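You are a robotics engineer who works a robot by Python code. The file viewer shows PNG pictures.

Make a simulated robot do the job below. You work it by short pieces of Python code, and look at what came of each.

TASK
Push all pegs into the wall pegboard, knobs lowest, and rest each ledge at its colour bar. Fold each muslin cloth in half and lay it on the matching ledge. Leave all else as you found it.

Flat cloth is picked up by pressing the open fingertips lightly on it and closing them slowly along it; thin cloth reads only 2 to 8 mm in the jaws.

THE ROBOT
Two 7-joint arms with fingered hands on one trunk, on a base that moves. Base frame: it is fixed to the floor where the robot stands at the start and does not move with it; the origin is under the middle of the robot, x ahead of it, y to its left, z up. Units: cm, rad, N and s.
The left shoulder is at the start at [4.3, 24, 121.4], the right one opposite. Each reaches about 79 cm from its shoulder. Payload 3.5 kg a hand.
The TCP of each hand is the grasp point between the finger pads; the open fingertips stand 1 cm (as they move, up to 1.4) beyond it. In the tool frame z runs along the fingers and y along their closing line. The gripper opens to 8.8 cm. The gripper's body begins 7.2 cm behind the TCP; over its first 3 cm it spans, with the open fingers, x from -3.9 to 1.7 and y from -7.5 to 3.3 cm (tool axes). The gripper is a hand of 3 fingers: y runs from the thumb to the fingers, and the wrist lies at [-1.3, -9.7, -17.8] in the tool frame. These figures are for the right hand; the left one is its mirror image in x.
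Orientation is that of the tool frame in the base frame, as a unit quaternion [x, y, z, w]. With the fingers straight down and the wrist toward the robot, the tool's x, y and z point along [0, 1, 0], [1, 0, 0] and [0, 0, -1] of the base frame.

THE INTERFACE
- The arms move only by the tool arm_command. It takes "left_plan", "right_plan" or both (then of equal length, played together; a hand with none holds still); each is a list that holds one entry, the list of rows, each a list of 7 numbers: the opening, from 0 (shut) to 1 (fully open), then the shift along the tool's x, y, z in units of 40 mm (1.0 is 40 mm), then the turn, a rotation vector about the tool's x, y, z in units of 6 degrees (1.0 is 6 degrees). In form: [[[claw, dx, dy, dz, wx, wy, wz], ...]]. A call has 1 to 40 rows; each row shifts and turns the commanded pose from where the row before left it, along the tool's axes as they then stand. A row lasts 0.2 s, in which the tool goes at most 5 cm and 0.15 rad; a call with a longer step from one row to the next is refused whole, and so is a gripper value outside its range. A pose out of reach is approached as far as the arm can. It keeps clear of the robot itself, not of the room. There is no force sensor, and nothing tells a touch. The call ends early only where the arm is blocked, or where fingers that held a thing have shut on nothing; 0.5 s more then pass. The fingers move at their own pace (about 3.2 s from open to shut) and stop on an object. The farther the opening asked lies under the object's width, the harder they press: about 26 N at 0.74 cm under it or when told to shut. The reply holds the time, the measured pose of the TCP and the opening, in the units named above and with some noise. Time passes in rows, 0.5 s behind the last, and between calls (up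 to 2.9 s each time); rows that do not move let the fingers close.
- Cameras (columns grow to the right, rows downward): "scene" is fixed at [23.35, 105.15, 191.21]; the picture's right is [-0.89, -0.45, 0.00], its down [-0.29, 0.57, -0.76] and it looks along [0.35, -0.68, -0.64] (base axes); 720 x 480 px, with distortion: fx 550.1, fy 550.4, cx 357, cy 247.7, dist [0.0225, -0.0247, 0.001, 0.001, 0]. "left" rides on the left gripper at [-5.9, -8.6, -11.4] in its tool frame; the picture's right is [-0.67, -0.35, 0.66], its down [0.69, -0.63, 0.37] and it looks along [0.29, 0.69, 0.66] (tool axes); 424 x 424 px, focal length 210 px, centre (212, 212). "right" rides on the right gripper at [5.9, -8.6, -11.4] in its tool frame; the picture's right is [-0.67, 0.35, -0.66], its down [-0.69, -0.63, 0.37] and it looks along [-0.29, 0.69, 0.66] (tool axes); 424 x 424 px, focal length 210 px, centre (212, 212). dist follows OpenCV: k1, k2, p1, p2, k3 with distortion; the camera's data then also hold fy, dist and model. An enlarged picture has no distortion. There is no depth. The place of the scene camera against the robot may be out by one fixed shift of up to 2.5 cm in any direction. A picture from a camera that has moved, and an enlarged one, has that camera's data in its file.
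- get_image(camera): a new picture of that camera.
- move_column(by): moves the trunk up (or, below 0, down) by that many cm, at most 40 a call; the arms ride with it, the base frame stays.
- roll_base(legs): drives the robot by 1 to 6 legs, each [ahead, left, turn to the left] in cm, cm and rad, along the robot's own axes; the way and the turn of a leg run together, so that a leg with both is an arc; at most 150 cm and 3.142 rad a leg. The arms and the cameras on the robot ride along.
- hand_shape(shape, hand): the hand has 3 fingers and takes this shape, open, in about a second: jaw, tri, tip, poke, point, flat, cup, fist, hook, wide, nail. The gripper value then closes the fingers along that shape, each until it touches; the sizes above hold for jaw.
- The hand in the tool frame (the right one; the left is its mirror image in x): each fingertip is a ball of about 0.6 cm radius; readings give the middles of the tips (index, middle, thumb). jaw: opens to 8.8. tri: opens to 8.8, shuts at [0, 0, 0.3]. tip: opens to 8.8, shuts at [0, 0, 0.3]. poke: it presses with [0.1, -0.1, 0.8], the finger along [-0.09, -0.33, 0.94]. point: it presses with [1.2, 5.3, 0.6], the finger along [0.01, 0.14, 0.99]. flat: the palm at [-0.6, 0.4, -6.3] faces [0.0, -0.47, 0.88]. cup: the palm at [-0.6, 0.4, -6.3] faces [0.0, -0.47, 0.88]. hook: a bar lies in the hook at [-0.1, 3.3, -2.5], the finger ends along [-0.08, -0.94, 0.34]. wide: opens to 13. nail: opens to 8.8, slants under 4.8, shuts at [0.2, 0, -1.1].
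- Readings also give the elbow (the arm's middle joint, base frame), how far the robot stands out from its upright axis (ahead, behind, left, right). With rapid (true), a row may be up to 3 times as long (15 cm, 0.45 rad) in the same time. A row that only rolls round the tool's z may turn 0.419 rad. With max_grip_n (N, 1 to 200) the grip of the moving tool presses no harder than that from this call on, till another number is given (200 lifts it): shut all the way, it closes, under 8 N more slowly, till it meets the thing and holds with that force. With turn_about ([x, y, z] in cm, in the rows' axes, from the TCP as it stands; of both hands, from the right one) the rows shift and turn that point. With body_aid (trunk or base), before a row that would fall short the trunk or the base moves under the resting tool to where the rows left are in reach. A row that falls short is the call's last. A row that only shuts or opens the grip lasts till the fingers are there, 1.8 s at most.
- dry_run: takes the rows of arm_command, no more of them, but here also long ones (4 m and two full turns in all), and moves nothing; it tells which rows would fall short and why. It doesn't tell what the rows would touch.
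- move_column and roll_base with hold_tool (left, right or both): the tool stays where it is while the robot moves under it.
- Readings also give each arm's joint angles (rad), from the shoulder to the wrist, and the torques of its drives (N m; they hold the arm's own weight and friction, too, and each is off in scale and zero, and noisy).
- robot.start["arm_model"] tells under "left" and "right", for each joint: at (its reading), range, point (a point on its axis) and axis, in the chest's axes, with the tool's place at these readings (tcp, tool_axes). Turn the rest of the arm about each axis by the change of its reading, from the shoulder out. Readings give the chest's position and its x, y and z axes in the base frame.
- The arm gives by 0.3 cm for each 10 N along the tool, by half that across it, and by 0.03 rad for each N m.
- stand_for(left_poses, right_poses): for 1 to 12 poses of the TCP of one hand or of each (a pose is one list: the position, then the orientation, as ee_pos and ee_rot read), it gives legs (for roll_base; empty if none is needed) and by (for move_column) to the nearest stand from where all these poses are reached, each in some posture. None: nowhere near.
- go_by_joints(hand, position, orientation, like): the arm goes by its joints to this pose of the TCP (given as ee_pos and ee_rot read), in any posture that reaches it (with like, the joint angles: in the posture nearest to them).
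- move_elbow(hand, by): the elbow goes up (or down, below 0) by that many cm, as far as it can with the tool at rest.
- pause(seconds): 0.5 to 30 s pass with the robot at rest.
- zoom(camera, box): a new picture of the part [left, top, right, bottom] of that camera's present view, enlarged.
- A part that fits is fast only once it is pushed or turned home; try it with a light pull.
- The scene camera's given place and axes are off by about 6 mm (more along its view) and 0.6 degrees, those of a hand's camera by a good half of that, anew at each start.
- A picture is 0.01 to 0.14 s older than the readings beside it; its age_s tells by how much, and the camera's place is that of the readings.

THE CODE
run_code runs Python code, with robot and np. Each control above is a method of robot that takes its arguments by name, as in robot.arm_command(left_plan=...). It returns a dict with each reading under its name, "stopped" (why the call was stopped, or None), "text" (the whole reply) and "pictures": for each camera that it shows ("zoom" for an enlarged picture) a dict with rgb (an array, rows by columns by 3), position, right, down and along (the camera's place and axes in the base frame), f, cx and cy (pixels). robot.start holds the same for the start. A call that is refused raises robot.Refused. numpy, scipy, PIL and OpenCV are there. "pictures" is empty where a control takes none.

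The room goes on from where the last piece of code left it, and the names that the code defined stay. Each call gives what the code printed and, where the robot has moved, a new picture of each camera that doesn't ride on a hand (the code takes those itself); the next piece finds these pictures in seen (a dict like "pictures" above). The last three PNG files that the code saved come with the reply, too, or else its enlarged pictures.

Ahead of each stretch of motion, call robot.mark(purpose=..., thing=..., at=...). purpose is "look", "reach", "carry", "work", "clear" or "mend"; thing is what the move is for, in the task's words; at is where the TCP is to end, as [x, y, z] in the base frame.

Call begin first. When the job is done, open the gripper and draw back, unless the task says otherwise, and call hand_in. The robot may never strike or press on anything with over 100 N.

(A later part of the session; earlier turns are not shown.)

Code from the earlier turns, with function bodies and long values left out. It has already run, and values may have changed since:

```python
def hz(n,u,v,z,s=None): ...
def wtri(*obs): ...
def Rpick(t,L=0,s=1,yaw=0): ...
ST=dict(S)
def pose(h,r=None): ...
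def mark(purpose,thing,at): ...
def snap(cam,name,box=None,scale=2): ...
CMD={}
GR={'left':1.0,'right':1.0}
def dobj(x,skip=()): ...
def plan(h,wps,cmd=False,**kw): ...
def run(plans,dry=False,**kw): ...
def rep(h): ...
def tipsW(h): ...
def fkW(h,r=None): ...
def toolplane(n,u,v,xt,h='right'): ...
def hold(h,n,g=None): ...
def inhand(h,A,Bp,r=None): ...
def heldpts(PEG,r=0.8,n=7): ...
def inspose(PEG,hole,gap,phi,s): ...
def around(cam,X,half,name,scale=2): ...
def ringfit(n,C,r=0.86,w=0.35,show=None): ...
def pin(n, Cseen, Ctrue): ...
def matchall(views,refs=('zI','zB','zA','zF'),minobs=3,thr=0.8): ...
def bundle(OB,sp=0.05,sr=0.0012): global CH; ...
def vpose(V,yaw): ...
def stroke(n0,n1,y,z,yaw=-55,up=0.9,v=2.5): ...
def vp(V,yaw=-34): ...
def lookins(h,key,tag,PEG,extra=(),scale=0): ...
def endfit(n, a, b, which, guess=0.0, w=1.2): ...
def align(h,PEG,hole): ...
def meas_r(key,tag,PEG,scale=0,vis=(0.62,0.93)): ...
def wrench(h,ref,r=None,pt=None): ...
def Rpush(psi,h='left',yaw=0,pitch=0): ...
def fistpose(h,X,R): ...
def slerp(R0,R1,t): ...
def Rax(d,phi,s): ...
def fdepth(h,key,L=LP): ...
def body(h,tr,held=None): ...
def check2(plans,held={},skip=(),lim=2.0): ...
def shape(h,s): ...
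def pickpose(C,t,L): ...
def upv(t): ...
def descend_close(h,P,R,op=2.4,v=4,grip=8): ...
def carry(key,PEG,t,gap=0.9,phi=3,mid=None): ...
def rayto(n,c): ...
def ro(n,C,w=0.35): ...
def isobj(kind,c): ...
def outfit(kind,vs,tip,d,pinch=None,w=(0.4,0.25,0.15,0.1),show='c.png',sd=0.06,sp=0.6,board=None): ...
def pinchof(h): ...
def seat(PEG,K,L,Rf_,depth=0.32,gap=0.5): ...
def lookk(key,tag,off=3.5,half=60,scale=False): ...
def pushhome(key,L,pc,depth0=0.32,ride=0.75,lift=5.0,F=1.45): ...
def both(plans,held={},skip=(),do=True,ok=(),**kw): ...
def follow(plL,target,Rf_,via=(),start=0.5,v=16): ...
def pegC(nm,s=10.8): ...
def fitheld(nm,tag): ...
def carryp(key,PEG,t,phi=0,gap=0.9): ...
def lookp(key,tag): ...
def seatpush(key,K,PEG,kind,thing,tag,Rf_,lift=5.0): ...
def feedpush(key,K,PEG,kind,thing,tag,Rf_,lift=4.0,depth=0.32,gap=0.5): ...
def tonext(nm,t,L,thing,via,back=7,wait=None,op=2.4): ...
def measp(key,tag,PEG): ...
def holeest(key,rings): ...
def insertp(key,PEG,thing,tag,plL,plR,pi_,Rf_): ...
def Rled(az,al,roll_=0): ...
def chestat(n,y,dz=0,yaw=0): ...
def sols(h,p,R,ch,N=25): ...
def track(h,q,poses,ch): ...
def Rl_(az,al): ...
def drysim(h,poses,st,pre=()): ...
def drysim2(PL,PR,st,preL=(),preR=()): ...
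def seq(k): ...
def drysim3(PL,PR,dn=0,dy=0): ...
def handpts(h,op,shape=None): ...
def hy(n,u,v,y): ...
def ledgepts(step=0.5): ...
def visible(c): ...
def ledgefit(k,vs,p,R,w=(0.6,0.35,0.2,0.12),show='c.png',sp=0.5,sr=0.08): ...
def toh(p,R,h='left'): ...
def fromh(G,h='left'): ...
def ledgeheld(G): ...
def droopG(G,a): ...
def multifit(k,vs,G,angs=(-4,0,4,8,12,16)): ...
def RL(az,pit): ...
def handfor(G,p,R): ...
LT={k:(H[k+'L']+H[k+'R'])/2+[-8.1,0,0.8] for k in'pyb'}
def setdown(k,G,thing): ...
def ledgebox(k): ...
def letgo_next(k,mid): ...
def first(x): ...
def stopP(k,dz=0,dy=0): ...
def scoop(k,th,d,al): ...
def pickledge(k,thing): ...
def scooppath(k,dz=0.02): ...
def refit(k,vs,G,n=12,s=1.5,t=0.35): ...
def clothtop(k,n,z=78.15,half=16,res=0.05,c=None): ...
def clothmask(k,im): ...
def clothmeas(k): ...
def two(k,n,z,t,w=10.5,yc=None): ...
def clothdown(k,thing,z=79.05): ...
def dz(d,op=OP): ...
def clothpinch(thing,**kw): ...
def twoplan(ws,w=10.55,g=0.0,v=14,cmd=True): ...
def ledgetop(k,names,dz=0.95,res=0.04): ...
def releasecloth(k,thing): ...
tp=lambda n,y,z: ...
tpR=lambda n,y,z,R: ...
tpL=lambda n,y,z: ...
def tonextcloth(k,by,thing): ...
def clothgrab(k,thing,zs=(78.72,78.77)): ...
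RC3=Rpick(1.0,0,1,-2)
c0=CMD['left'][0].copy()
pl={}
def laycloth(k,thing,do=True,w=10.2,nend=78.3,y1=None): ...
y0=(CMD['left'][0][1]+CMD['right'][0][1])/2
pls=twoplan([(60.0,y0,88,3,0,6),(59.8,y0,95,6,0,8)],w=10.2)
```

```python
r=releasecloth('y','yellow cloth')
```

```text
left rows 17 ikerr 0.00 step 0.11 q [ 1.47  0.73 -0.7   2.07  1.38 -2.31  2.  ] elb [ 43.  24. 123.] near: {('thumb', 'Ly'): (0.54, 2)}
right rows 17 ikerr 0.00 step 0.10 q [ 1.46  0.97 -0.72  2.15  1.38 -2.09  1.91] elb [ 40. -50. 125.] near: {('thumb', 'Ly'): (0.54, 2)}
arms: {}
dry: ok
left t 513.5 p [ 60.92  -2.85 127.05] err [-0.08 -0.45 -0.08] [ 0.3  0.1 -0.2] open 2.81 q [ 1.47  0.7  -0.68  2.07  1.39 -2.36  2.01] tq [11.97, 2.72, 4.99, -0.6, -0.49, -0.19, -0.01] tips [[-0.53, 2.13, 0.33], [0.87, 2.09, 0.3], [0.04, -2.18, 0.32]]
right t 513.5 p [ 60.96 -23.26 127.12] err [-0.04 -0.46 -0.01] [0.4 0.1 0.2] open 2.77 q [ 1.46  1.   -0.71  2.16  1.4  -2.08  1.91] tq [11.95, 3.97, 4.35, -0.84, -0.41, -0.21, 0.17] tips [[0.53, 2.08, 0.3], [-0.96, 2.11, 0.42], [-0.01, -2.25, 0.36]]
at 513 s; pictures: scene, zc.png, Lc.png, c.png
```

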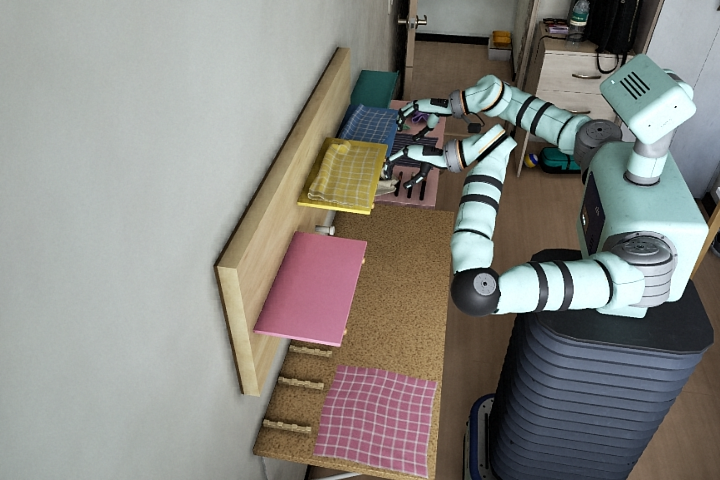

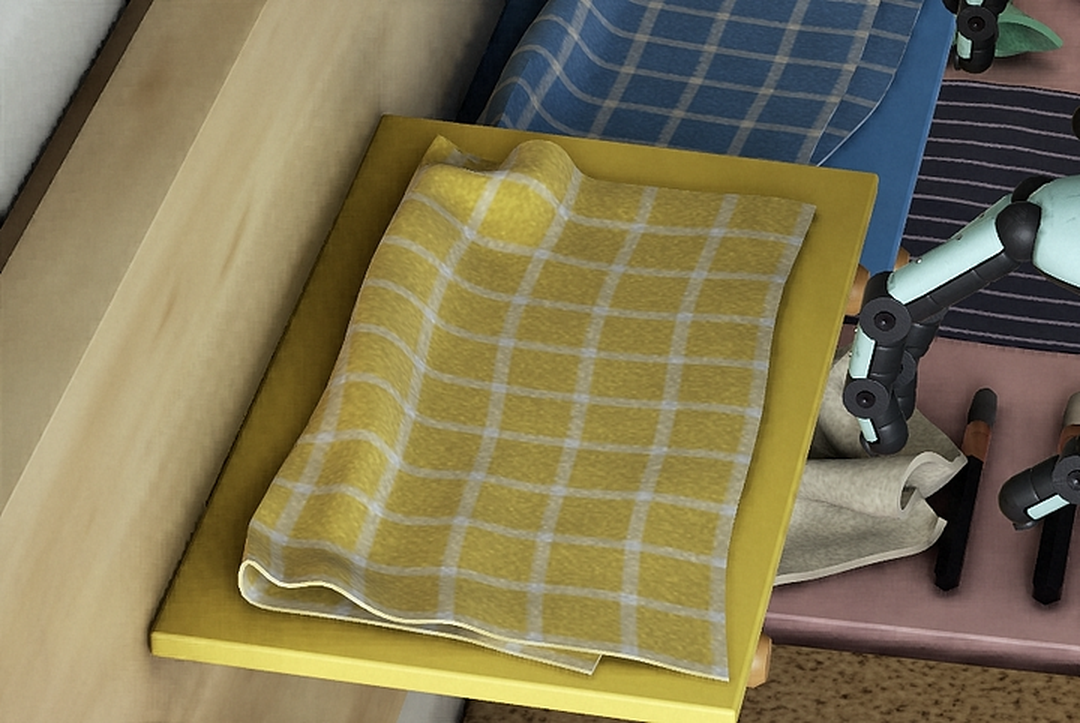

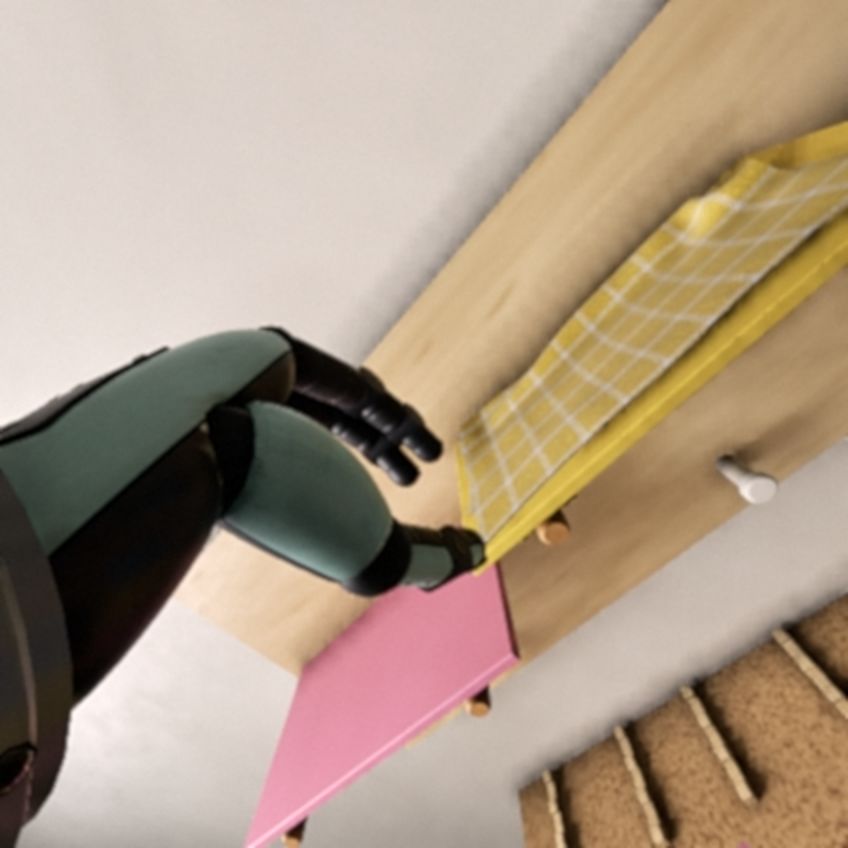

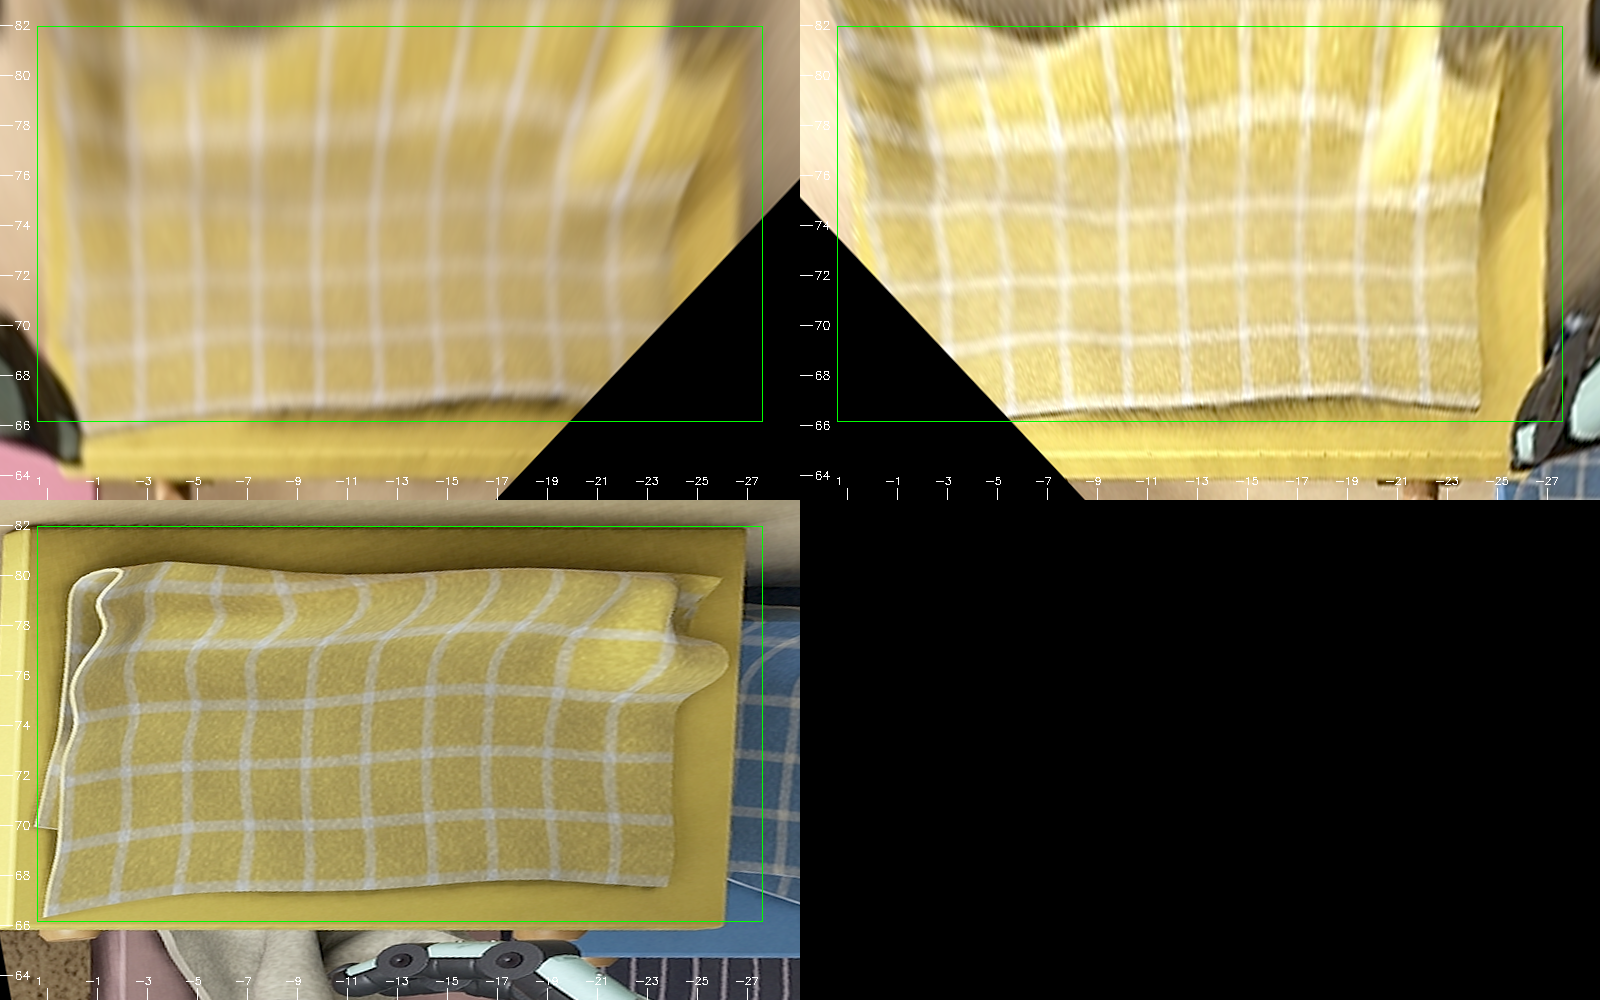

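```python
h='left'; Rt=Rpick(22); th=np.array(ST['left_fingertips'])[2]
tgt=np.array([67.55,-3.0,121.9]); P=tgt-Rt@th; print(P)
g=GR[h]
pl={h:plan(h,[(P+[-1.5,0.1,2.6],Rt,g*8.8,10),(P+[0,0.1,0.55],Rt,g*8.8,5)],cmd=True)}
mark('mend','yellow cloth',P); r=both(pl)
ref=dict(ST); print(tipsW(h))
around('scene',(69,-3,121.5),24,'zs',1.2); around('left',tgt,90,'Lc',1.5)
```

```text
[ 69.451  -3.04  123.013]
left rows 8 ikerr 0.00 step 0.12 q [ 1.47  0.62 -0.7   1.66  1.22 -2.    1.63] elb [ 44.  21. 122.] near: {('thumb', 'Ly'): (0.39, 7)}
arms: {}
dry: ok
left t 515.3 p [ 69.33  -3.33 123.49] err [-0.12 -0.39 -0.07] [0.2 0.  0.1] open 2.81 q [ 1.46  0.6  -0.68  1.66  1.23 -2.03  1.65] tq [13.75, 3.32, 5.39, 0.92, -0.42, -0.05, 0.01] tips [[-0.53, 2.13, 0.33], [0.87, 2.09, 0.3], [0.04, -2.18, 0.32]]
[[ 71.431  -3.86  123.979]
 [ 71.381  -2.46  123.996]
 [ 67.429  -3.29  122.378]]
at 515 s; pictures: scene, zs.png, Lc.png
```

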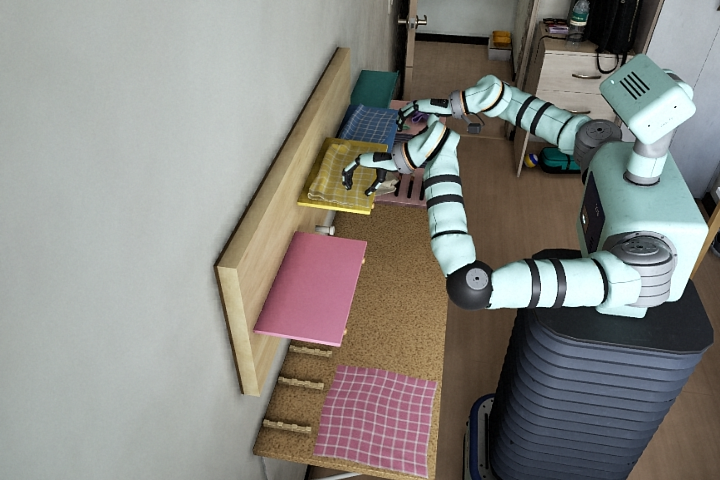

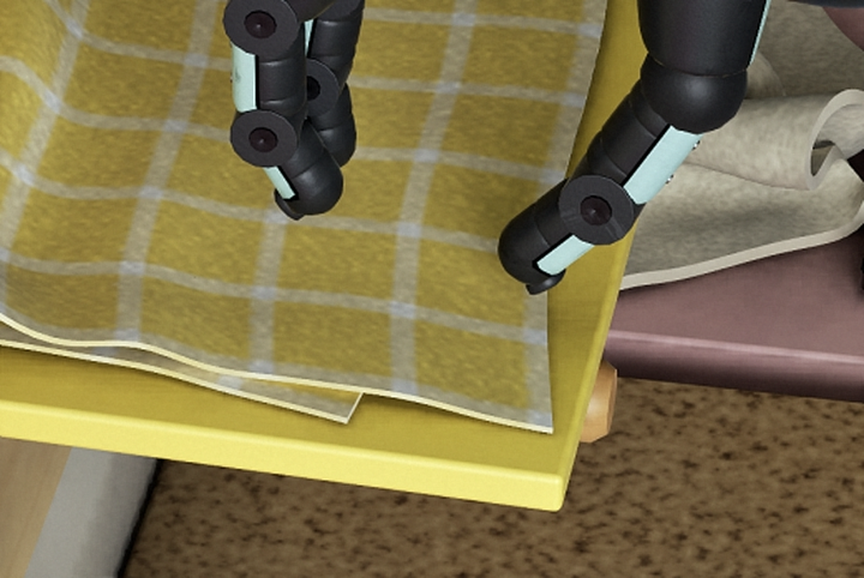

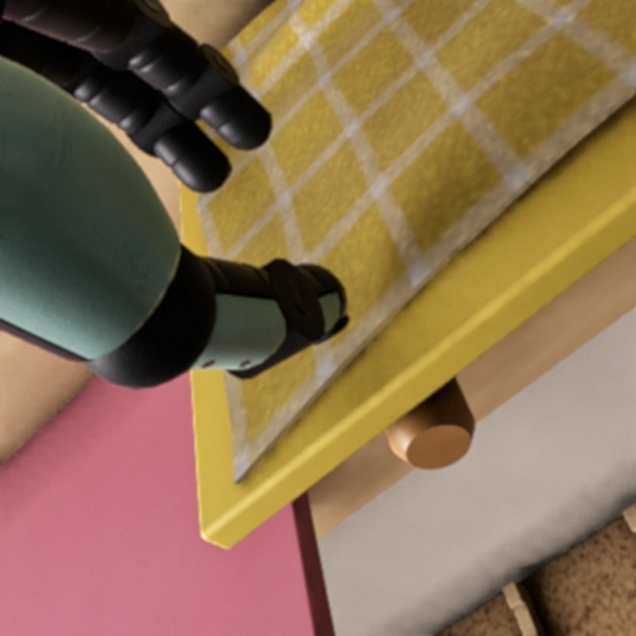

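```python
h='left'; c0=CMD[h][0].copy()
run({h:(*CMD[h],[(c0+[0.03,0,-0.3],Rt,g),(c0+[0.06,0,-0.55],Rt,g)])}); F=wrench(h,ref)[0]; print('F',F,tipsW(h)[2])
for i in range(3):
    if F[2]<-2.0: break
    run({h:(*CMD[h],[(CMD[h][0]+[0,0,-0.15],Rt,g)])}); F=wrench(h,ref)[0]; print('F',F,tipsW(h)[2])
if F[2]<-1.5:
    c0=CMD[h][0].copy(); mark('work','yellow cloth',c0+[2,-0.3,0.1])
    run({h:(*CMD[h],[(c0+np.array([1.2,-0.2,0.06])*s,Rt,g) for s in np.linspace(0.1,1,10)])}); print('F',wrench(h,ref)[0],tipsW(h)[2])
around('scene',(71,-3,121.5),30,'zs',1.2); around('left',tgt,110,'Lc',1.5)
```

```text
left t 516.2 p [ 69.35  -3.37 122.92] err [-0.16 -0.43 -0.09] [ 0.2  0.  -0.1] open 2.81 q [ 1.45  0.6  -0.69  1.67  1.21 -2.02  1.65] tq [13.42, 4.0, 5.5, 1.04, -0.3, -0.12, 0.0] tips [[-0.53, 2.13, 0.33], [0.87, 2.09, 0.3], [0.04, -2.18, 0.32]]
F [-1.2  0.6 -0.2] [ 67.449  -3.322 121.808]
left t 516.8 p [ 69.34  -3.34 122.83] err [-0.17 -0.4  -0.03] [0.2 0.  0.1] open 2.85 q [ 1.45  0.6  -0.69  1.67  1.21 -2.02  1.65] tq [13.1, 3.37, 4.57, 0.18, -0.19, -0.13, -0.03] tips [[-0.53, 2.13, 0.33], [0.87, 2.09, 0.3], [0.01, -2.07, 0.33]]
F [ 0.3  0.4 -2.2] [ 67.542  -3.332 121.75 ]
left t 519.3 p [ 70.43  -3.58 122.92] err [-0.29 -0.44 -0.  ] [ 0.2  0.2 -0. ] open 2.77 q [ 1.46  0.58 -0.69  1.62  1.18 -1.98  1.6 ] tq [12.59, 3.45, 4.49, 1.0, -0.29, 0.05, 0.02] tips [[-0.53, 2.13, 0.33], [0.87, 2.09, 0.3], [0.01, -2.07, 0.33]]
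F [ 1.3 -0.5 -1.8] [ 68.627  -3.567 121.845]
at 519 s; pictures: scene, zs.png, Lc.png
```

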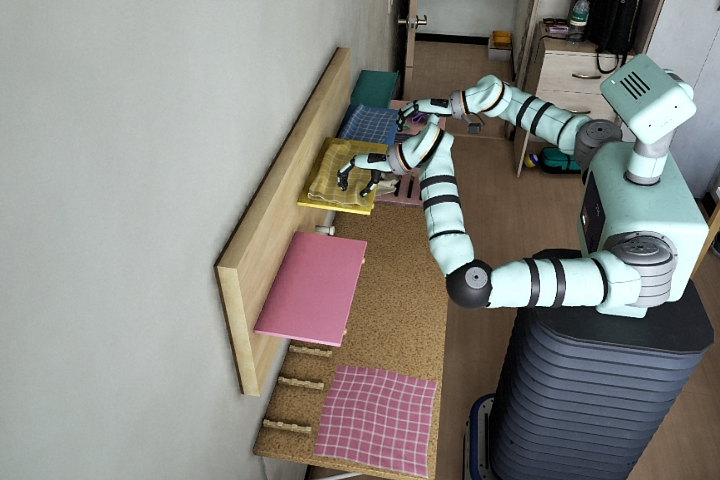

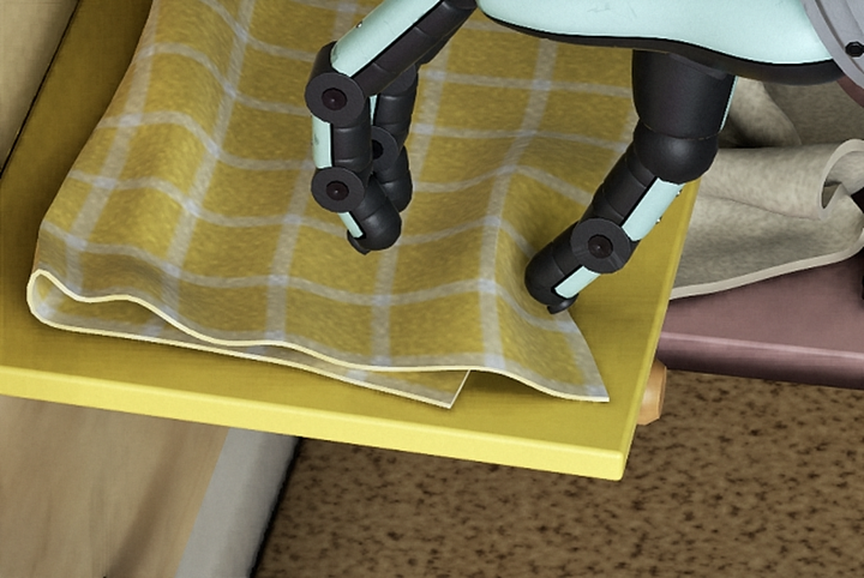

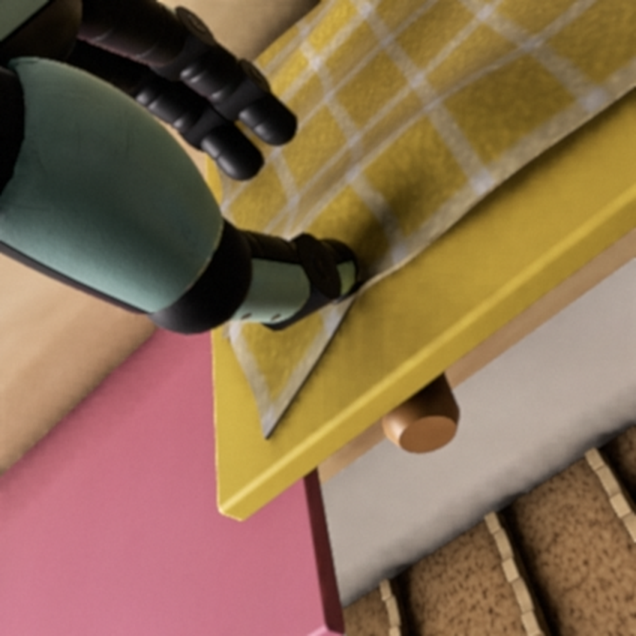

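```python
print(wtri(('zs',608,401,1.2),('Lc',268,437,1.5)))
for nm,u,v,s in [('zs',608,401,1.2),('Lc',268,437,1.5),('zs',451,406,1.2),('Lc',220,490,1.5),('zs',625,452,1.2),('zs',550,295,1.2)]: print(nm,hz(nm,u,v,121.25,s))
print(wtri(('zs',625,452,1.2),('Lc',220,490,1.5)))
```

```text
(array([ 66.739,  -0.32 , 121.053]), [0.04, 0.04])
zs [ 66.663  -0.014 121.25 ]
Lc [ 66.606  -0.508 121.25 ]
zs [ 70.07   0.8  121.25]
Lc [ 66.297   1.077 121.25 ]
zs [ 65.994   1.802 121.25 ]
zs [ 68.618  -3.844 121.25 ]
(array([ 66.241,   1.293, 121.009]), [0.21, 0.21])
at 519 s; pictures: none, as the robot has not moved
```

```python
h='left'; c1=CMD[h][0].copy(); t=tipsW(h)[2]
a=c1+[67.55-t[0]-0.1,-1.05-t[1]-0.1,-0.06]
mark('mend','yellow cloth',a+[2,0.1,0.1])
tr=[(c1+[0,0,0.6],Rt,g),(c1+[-0.5,0.8,1.2],Rt,g),(a+[0,-0.3,1.0],Rt,g),(a+[0,0,0.4],Rt,g),(a,Rt,g)]
run({h:(*CMD[h],tr)}); F=wrench(h,ref)[0]; print('F',F,tipsW(h)[2])
around('left',tgt+[0,2,0],110,'Lc0',1.2)
if -5<F[2]<-0.8 and abs(tipsW(h)[2][1]+1.05)<0.45:
    run({h:(*CMD[h],[(a+np.array([2.0,0.0,0.09])*s,Rt,g) for s in np.linspace(0,1,15)[1:]])}); print('F',wrench(h,ref)[0],tipsW(h)[2])
around('scene',(71,-3,121.5),30,'zs',1.2); around('left',tgt+[1,2,0],110,'Lc',1.5)
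```

```text
left t 520.8 p [ 69.32  -1.16 122.79] err [-0.21 -0.44 -0.07] [0.2 0.  0.1] open 3.07 q [ 1.42  0.65 -0.66  1.71  1.22 -2.    1.62] tq [13.18, 2.92, 4.44, 0.71, -0.11, -0.05, 0.03] tips [[-0.53, 2.13, 0.33], [0.87, 2.09, 0.3], [0.14, -2.18, 0.22]]
F [-0.3 -0.2 -2. ] [ 67.383  -1.024 121.771]
left t 523.9 p [ 71.28  -1.13 122.9 ] err [-0.26 -0.41 -0.05] [ 0.2  0.2 -0. ] open 3.07 q [ 1.43  0.63 -0.66  1.62  1.18 -1.93  1.54] tq [12.71, 3.98, 4.66, 0.8, -0.37, -0.06, -0.03] tips [[-0.53, 2.13, 0.33], [0.87, 2.09, 0.3], [-0.07, -2.26, 0.19]]
F [ 1.   0.1 -1.5] [ 69.249  -1.198 121.885]
at 524 s; pictures: scene, Lc0.png, zs.png, Lc.png
```

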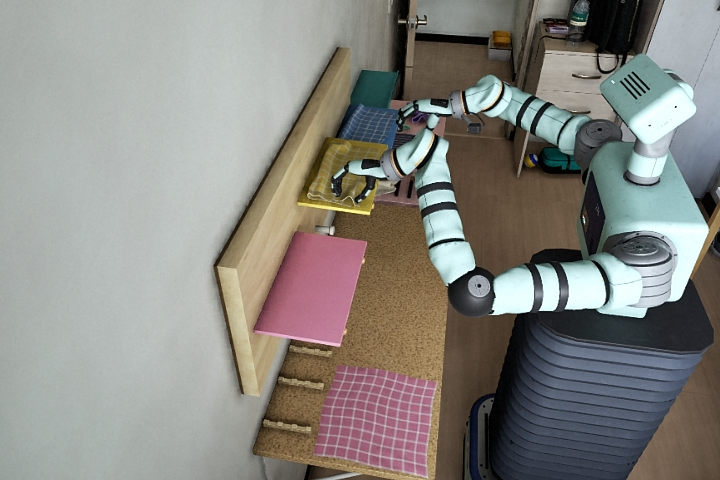

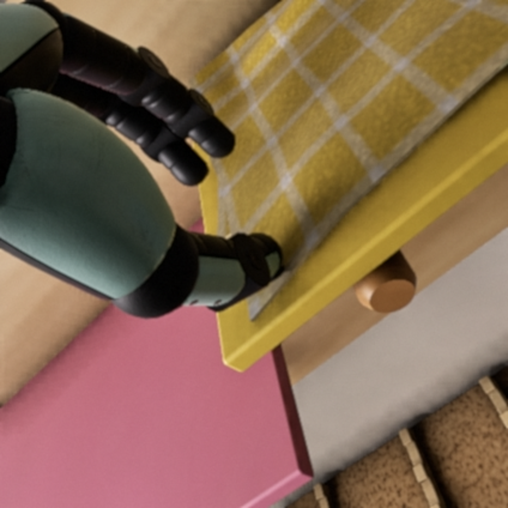

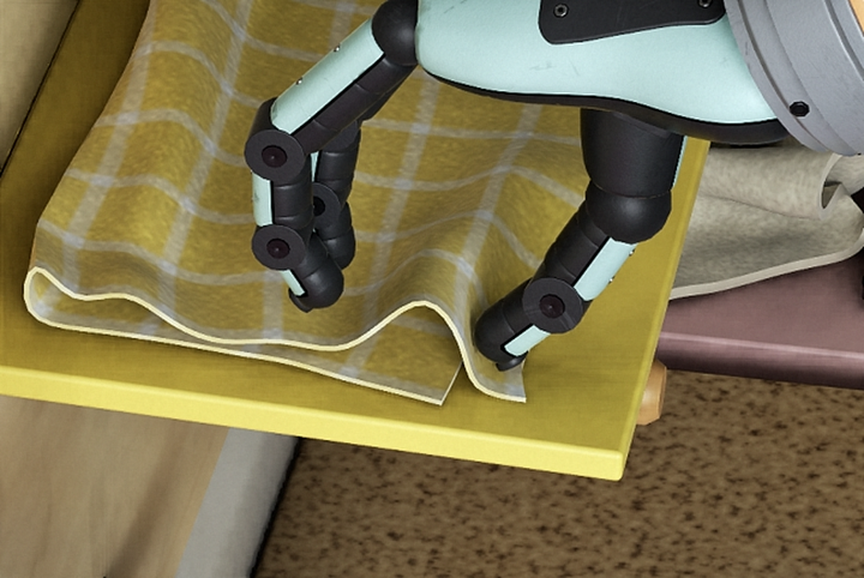

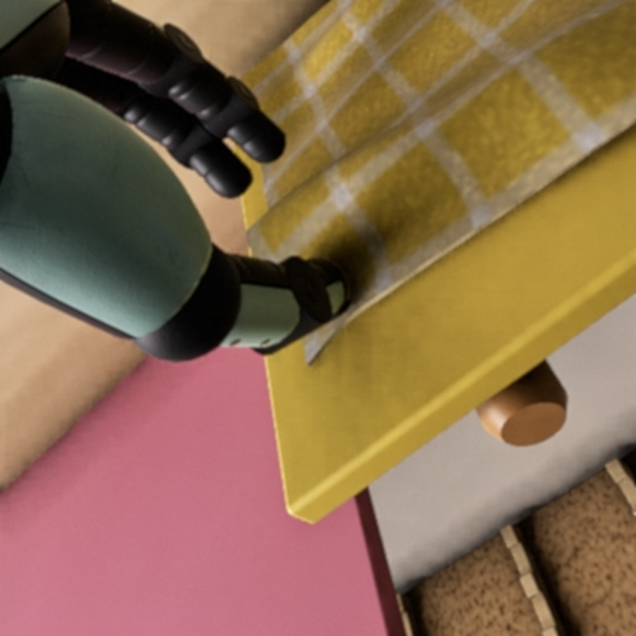

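```python
h='left'; c1=CMD[h][0].copy()
pl={h:plan(h,[(c1+[-0.3,0,1.5],Rt,g*8.8,3),(c1+[-3,-0.3,4],Rt,g*8.8,10),((61.5,-2.4,126.5),Rpick(27),3.3,14)],cmd=True)}
mark('clear','yellow cloth',(61.5,-2.4,126.5)); r=both(pl,ok=[('thumb','Ly')])
around('scene',LT['y']+[0,0,1],45,'zc',1.5); snap('left','Lc'); snap('right','Rc',None,0); ledgetop('y',['Lc','Rc','zc'],dz=0.55)
```

```text
left rows 9 ikerr 0.00 step 0.14 q [ 1.49  0.72 -0.69  2.    1.46 -2.3   1.98] elb [ 43.  24. 124.] near: {('thip', 'Ly'): (0.73, 0), ('thumb', 'Ly'): (-0.15, 0)}
arms: {}
dry: ok
left t 526.0 p [ 61.26  -2.79 126.36] err [-0.24 -0.39 -0.14] [ 0.4 -0.3 -0.1] open 3.29 q [ 1.49  0.7  -0.69  2.01  1.47 -2.35  2.01] tq [12.51, 3.16, 4.94, -0.35, -0.48, -0.26, 0.01] tips [[-0.53, 2.27, 0.34], [0.84, 2.38, 0.3], [0.07, -2.3, 0.23]]
at 526 s; pictures: scene, zc.png, Lc.png, c.png
```

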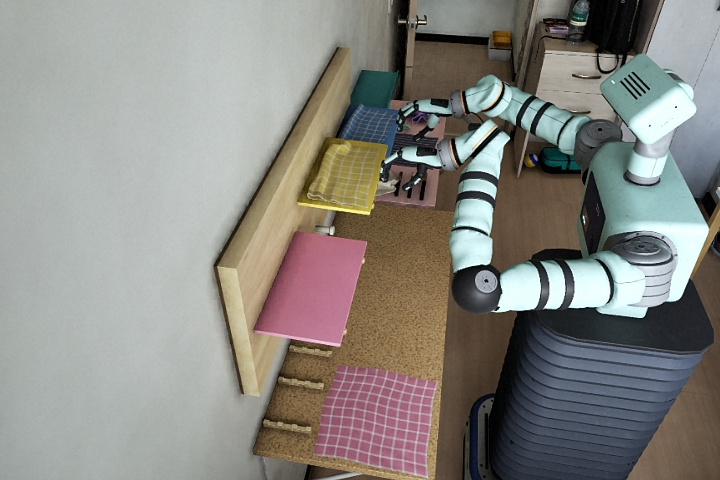

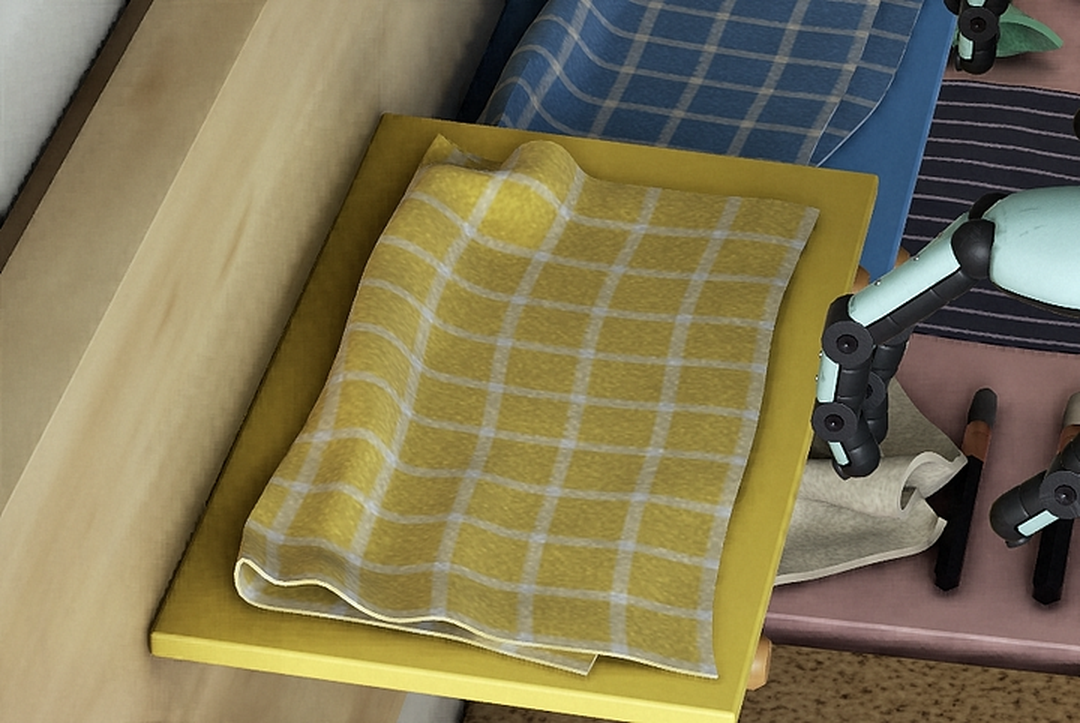

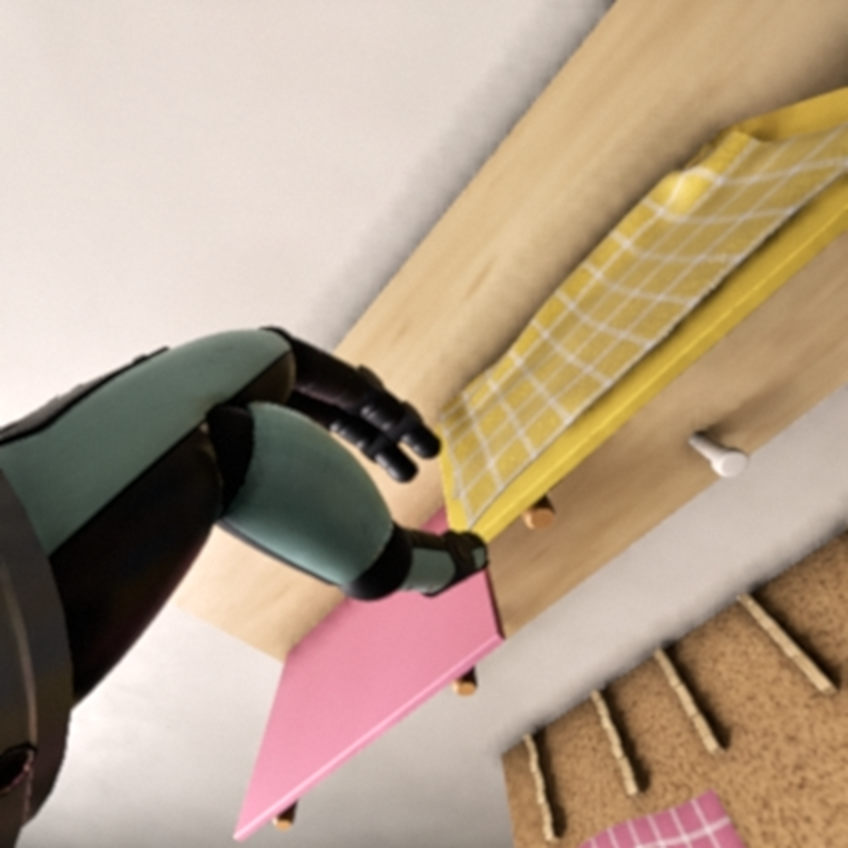

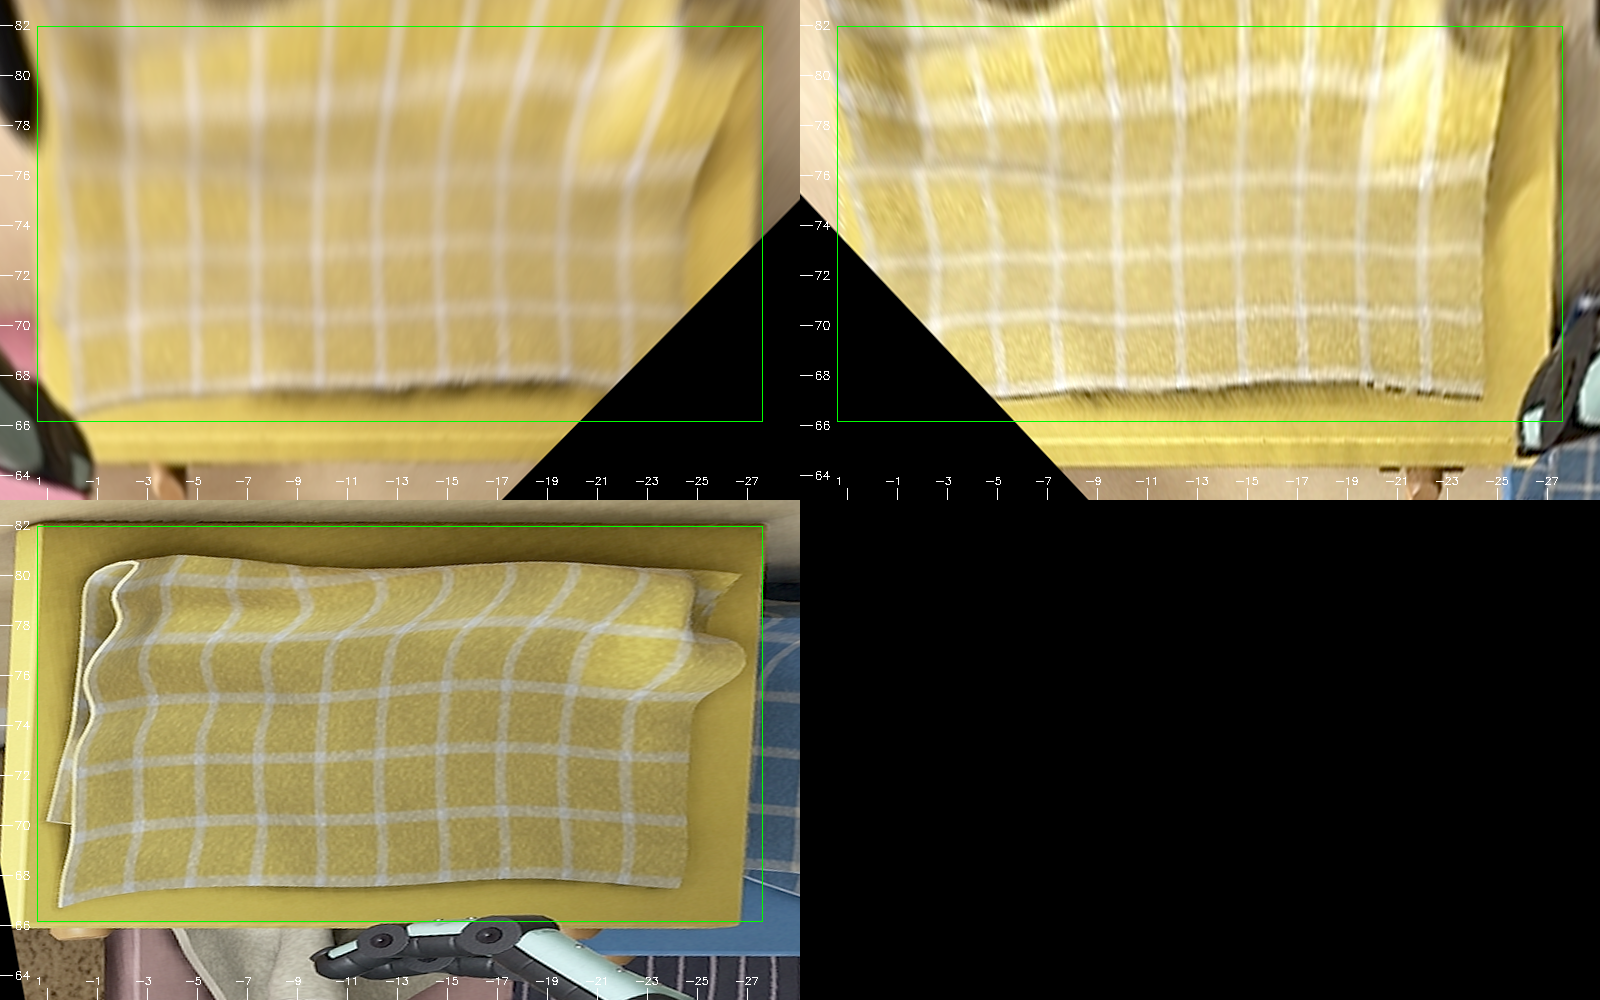

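```python
h='left'; Rt=Rpick(22); op=1.7; th=np.array([0,-1.5,0.27])
tgt=np.array([73.0,-1.9,122.1]); P=tgt-Rt@th+[0.25,0.42,0.05]; print(P)
pl={h:plan(h,[(P+[-3,0,2.8],Rt,op,14),(P+[0,0,0.6],Rt,op,6)],cmd=True)}
mark('mend','yellow cloth',P+[2.2,0,0]); r=both(pl); g=GR[h]
ref=dict(ST); t=tipsW(h)[2]; print(tipsW(h))
c0=CMD[h][0].copy(); dz=122.08-t[2]
run({h:(*CMD[h],[(c0+[0,0,dz*0.6],Rt,g),(c0+[0,0,dz],Rt,g)])}); F=wrench(h,ref)[0]; print('F',F,tipsW(h)[2])
if F[2]>-1.0:
    run({h:(*CMD[h],[(CMD[h][0]+[0,0,-0.1],Rt,g)])}); F=wrench(h,ref)[0]; print('F',F,tipsW(h)[2])
around('scene',(74,-2,121.5),30,'zs0',1.2)
c0=CMD[h][0].copy()
run({h:(*CMD[h],[(c0+np.array([1.3,0,0.06])*s,Rt,g) for s in np.linspace(0,1,12)[1:]])}); print('F',wrench(h,ref)[0],tipsW(h)[2])
around('scene',(74,-2,121.5),30,'zs',1.2)
```

```text
[ 74.54   -1.48  122.962]
left rows 9 ikerr 0.00 step 0.14 q [ 1.48  0.59 -0.68  1.43  1.11 -1.78  1.41] elb [ 44.  20. 122.] near: {('thumb', 'Ly'): (0.63, 8)}
arms: {}
dry: ok
left t 528.1 p [ 74.3   -1.95 123.44] err [-0.24 -0.47 -0.12] [ 0.1 -0.2 -0.1] open 1.52 q [ 1.48  0.58 -0.68  1.46  1.11 -1.81  1.44] tq [14.53, 4.03, 5.08, 1.53, -0.45, 0.03, 0.04] tips [[-0.51, 1.49, 0.34], [0.86, 1.37, 0.43], [-0.03, -1.47, 0.25]]
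[[ 75.807  -2.463 123.687]
 [ 75.733  -1.093 123.561]
 [ 73.033  -1.976 122.653]]
left t 529.0 p [ 74.27  -1.89 122.86] err [-0.27 -0.41 -0.13] [ 0.1 -0.2 -0.1] open 1.52 q [ 1.47  0.58 -0.68  1.47  1.1  -1.8   1.44] tq [14.62, 3.71, 4.78, 1.01, -0.24, 0.04, -0.05] tips [[-0.51, 1.49, 0.34], [0.86, 1.37, 0.43], [-0.03, -1.42, 0.28]]
F [-0.5 -0.1 -1. ] [ 73.058  -1.914 122.065]
left t 531.6 p [ 75.63  -1.93 122.89] err [-0.21 -0.45 -0.16] [ 0.1 -0.   0. ] open 1.78 q [ 1.49  0.56 -0.69  1.4   1.08 -1.75  1.39] tq [14.97, 3.43, 4.44, 1.07, -0.31, 0.03, -0.01] tips [[-0.51, 1.49, 0.34], [0.86, 1.37, 0.43], [-0.01, -1.53, 0.25]]
F [-0.1 -0.2 -0.9] [ 74.3    -1.935 122.085]
at 532 s; pictures: scene, zs0.png, zs.png
```

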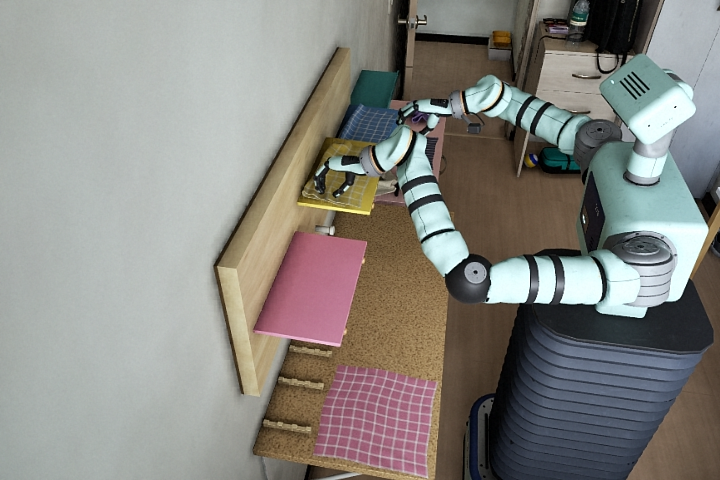

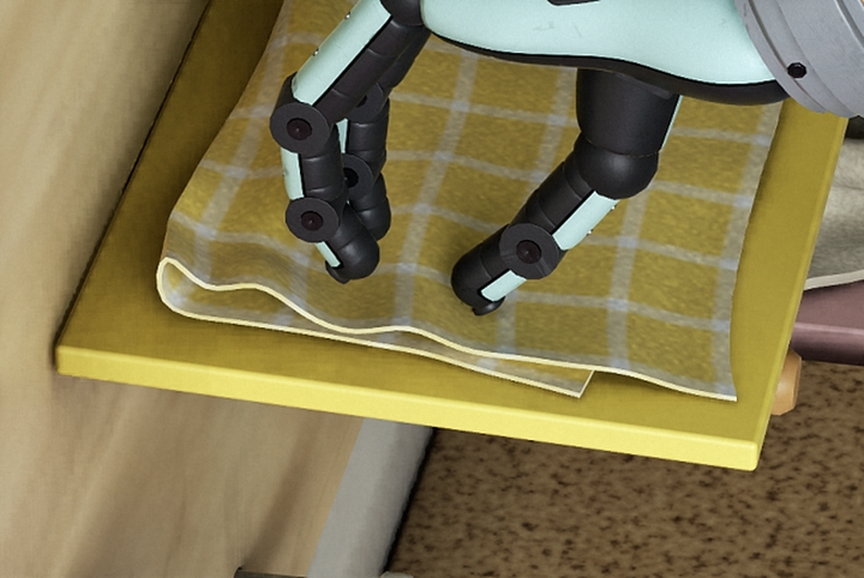

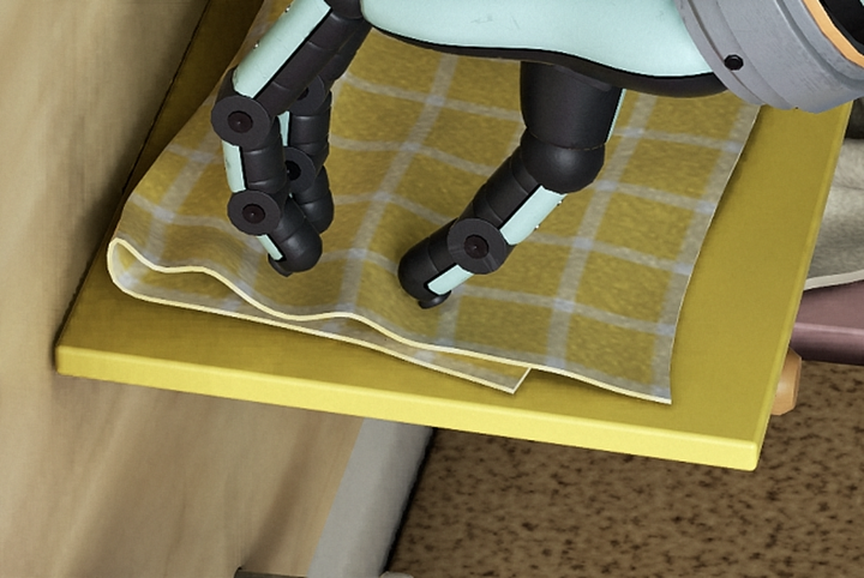

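```python
h='left'; c1=CMD[h][0].copy()
pl={h:plan(h,[(c1+[-0.3,0,1.6],Rt,1.7,4),(c1+[-4,-0.3,4.2],Rt,2.0,12),((61.0,-2.3,126.5),Rpick(27),3.3,16)],cmd=True)}
mark('clear','yellow cloth',(61.0,-2.3,126.5)); r=both(pl,ok=[('thumb','Ly')])
around('scene',LT['y']+[0,0,1],45,'zc',1.5); snap('left','Lc',None,0); snap('right','Rc',None,0); ledgetop('y',['Lc','Rc','zc'],dz=0.55)
```

```text
left rows 9 ikerr 0.00 step 0.16 q [ 1.49  0.72 -0.68  2.02  1.48 -2.34  2.01] elb [ 43.  24. 124.] near: {('thumb', 'Ly'): (0.3, 0)}
arms: {}
dry: ok
left t 533.8 p [ 60.73  -2.67 126.34] err [-0.27 -0.37 -0.16] [-0.  -0.   0.1] open 3.15 q [ 1.48  0.7  -0.67  2.03  1.5  -2.39  2.04] tq [12.81, 3.02, 4.97, -0.75, -0.42, -0.27, -0.01] tips [[-0.49, 2.29, 0.4], [0.91, 2.2, 0.43], [0.02, -2.3, 0.23]]
at 534 s; pictures: scene, zc.png, c.png
```

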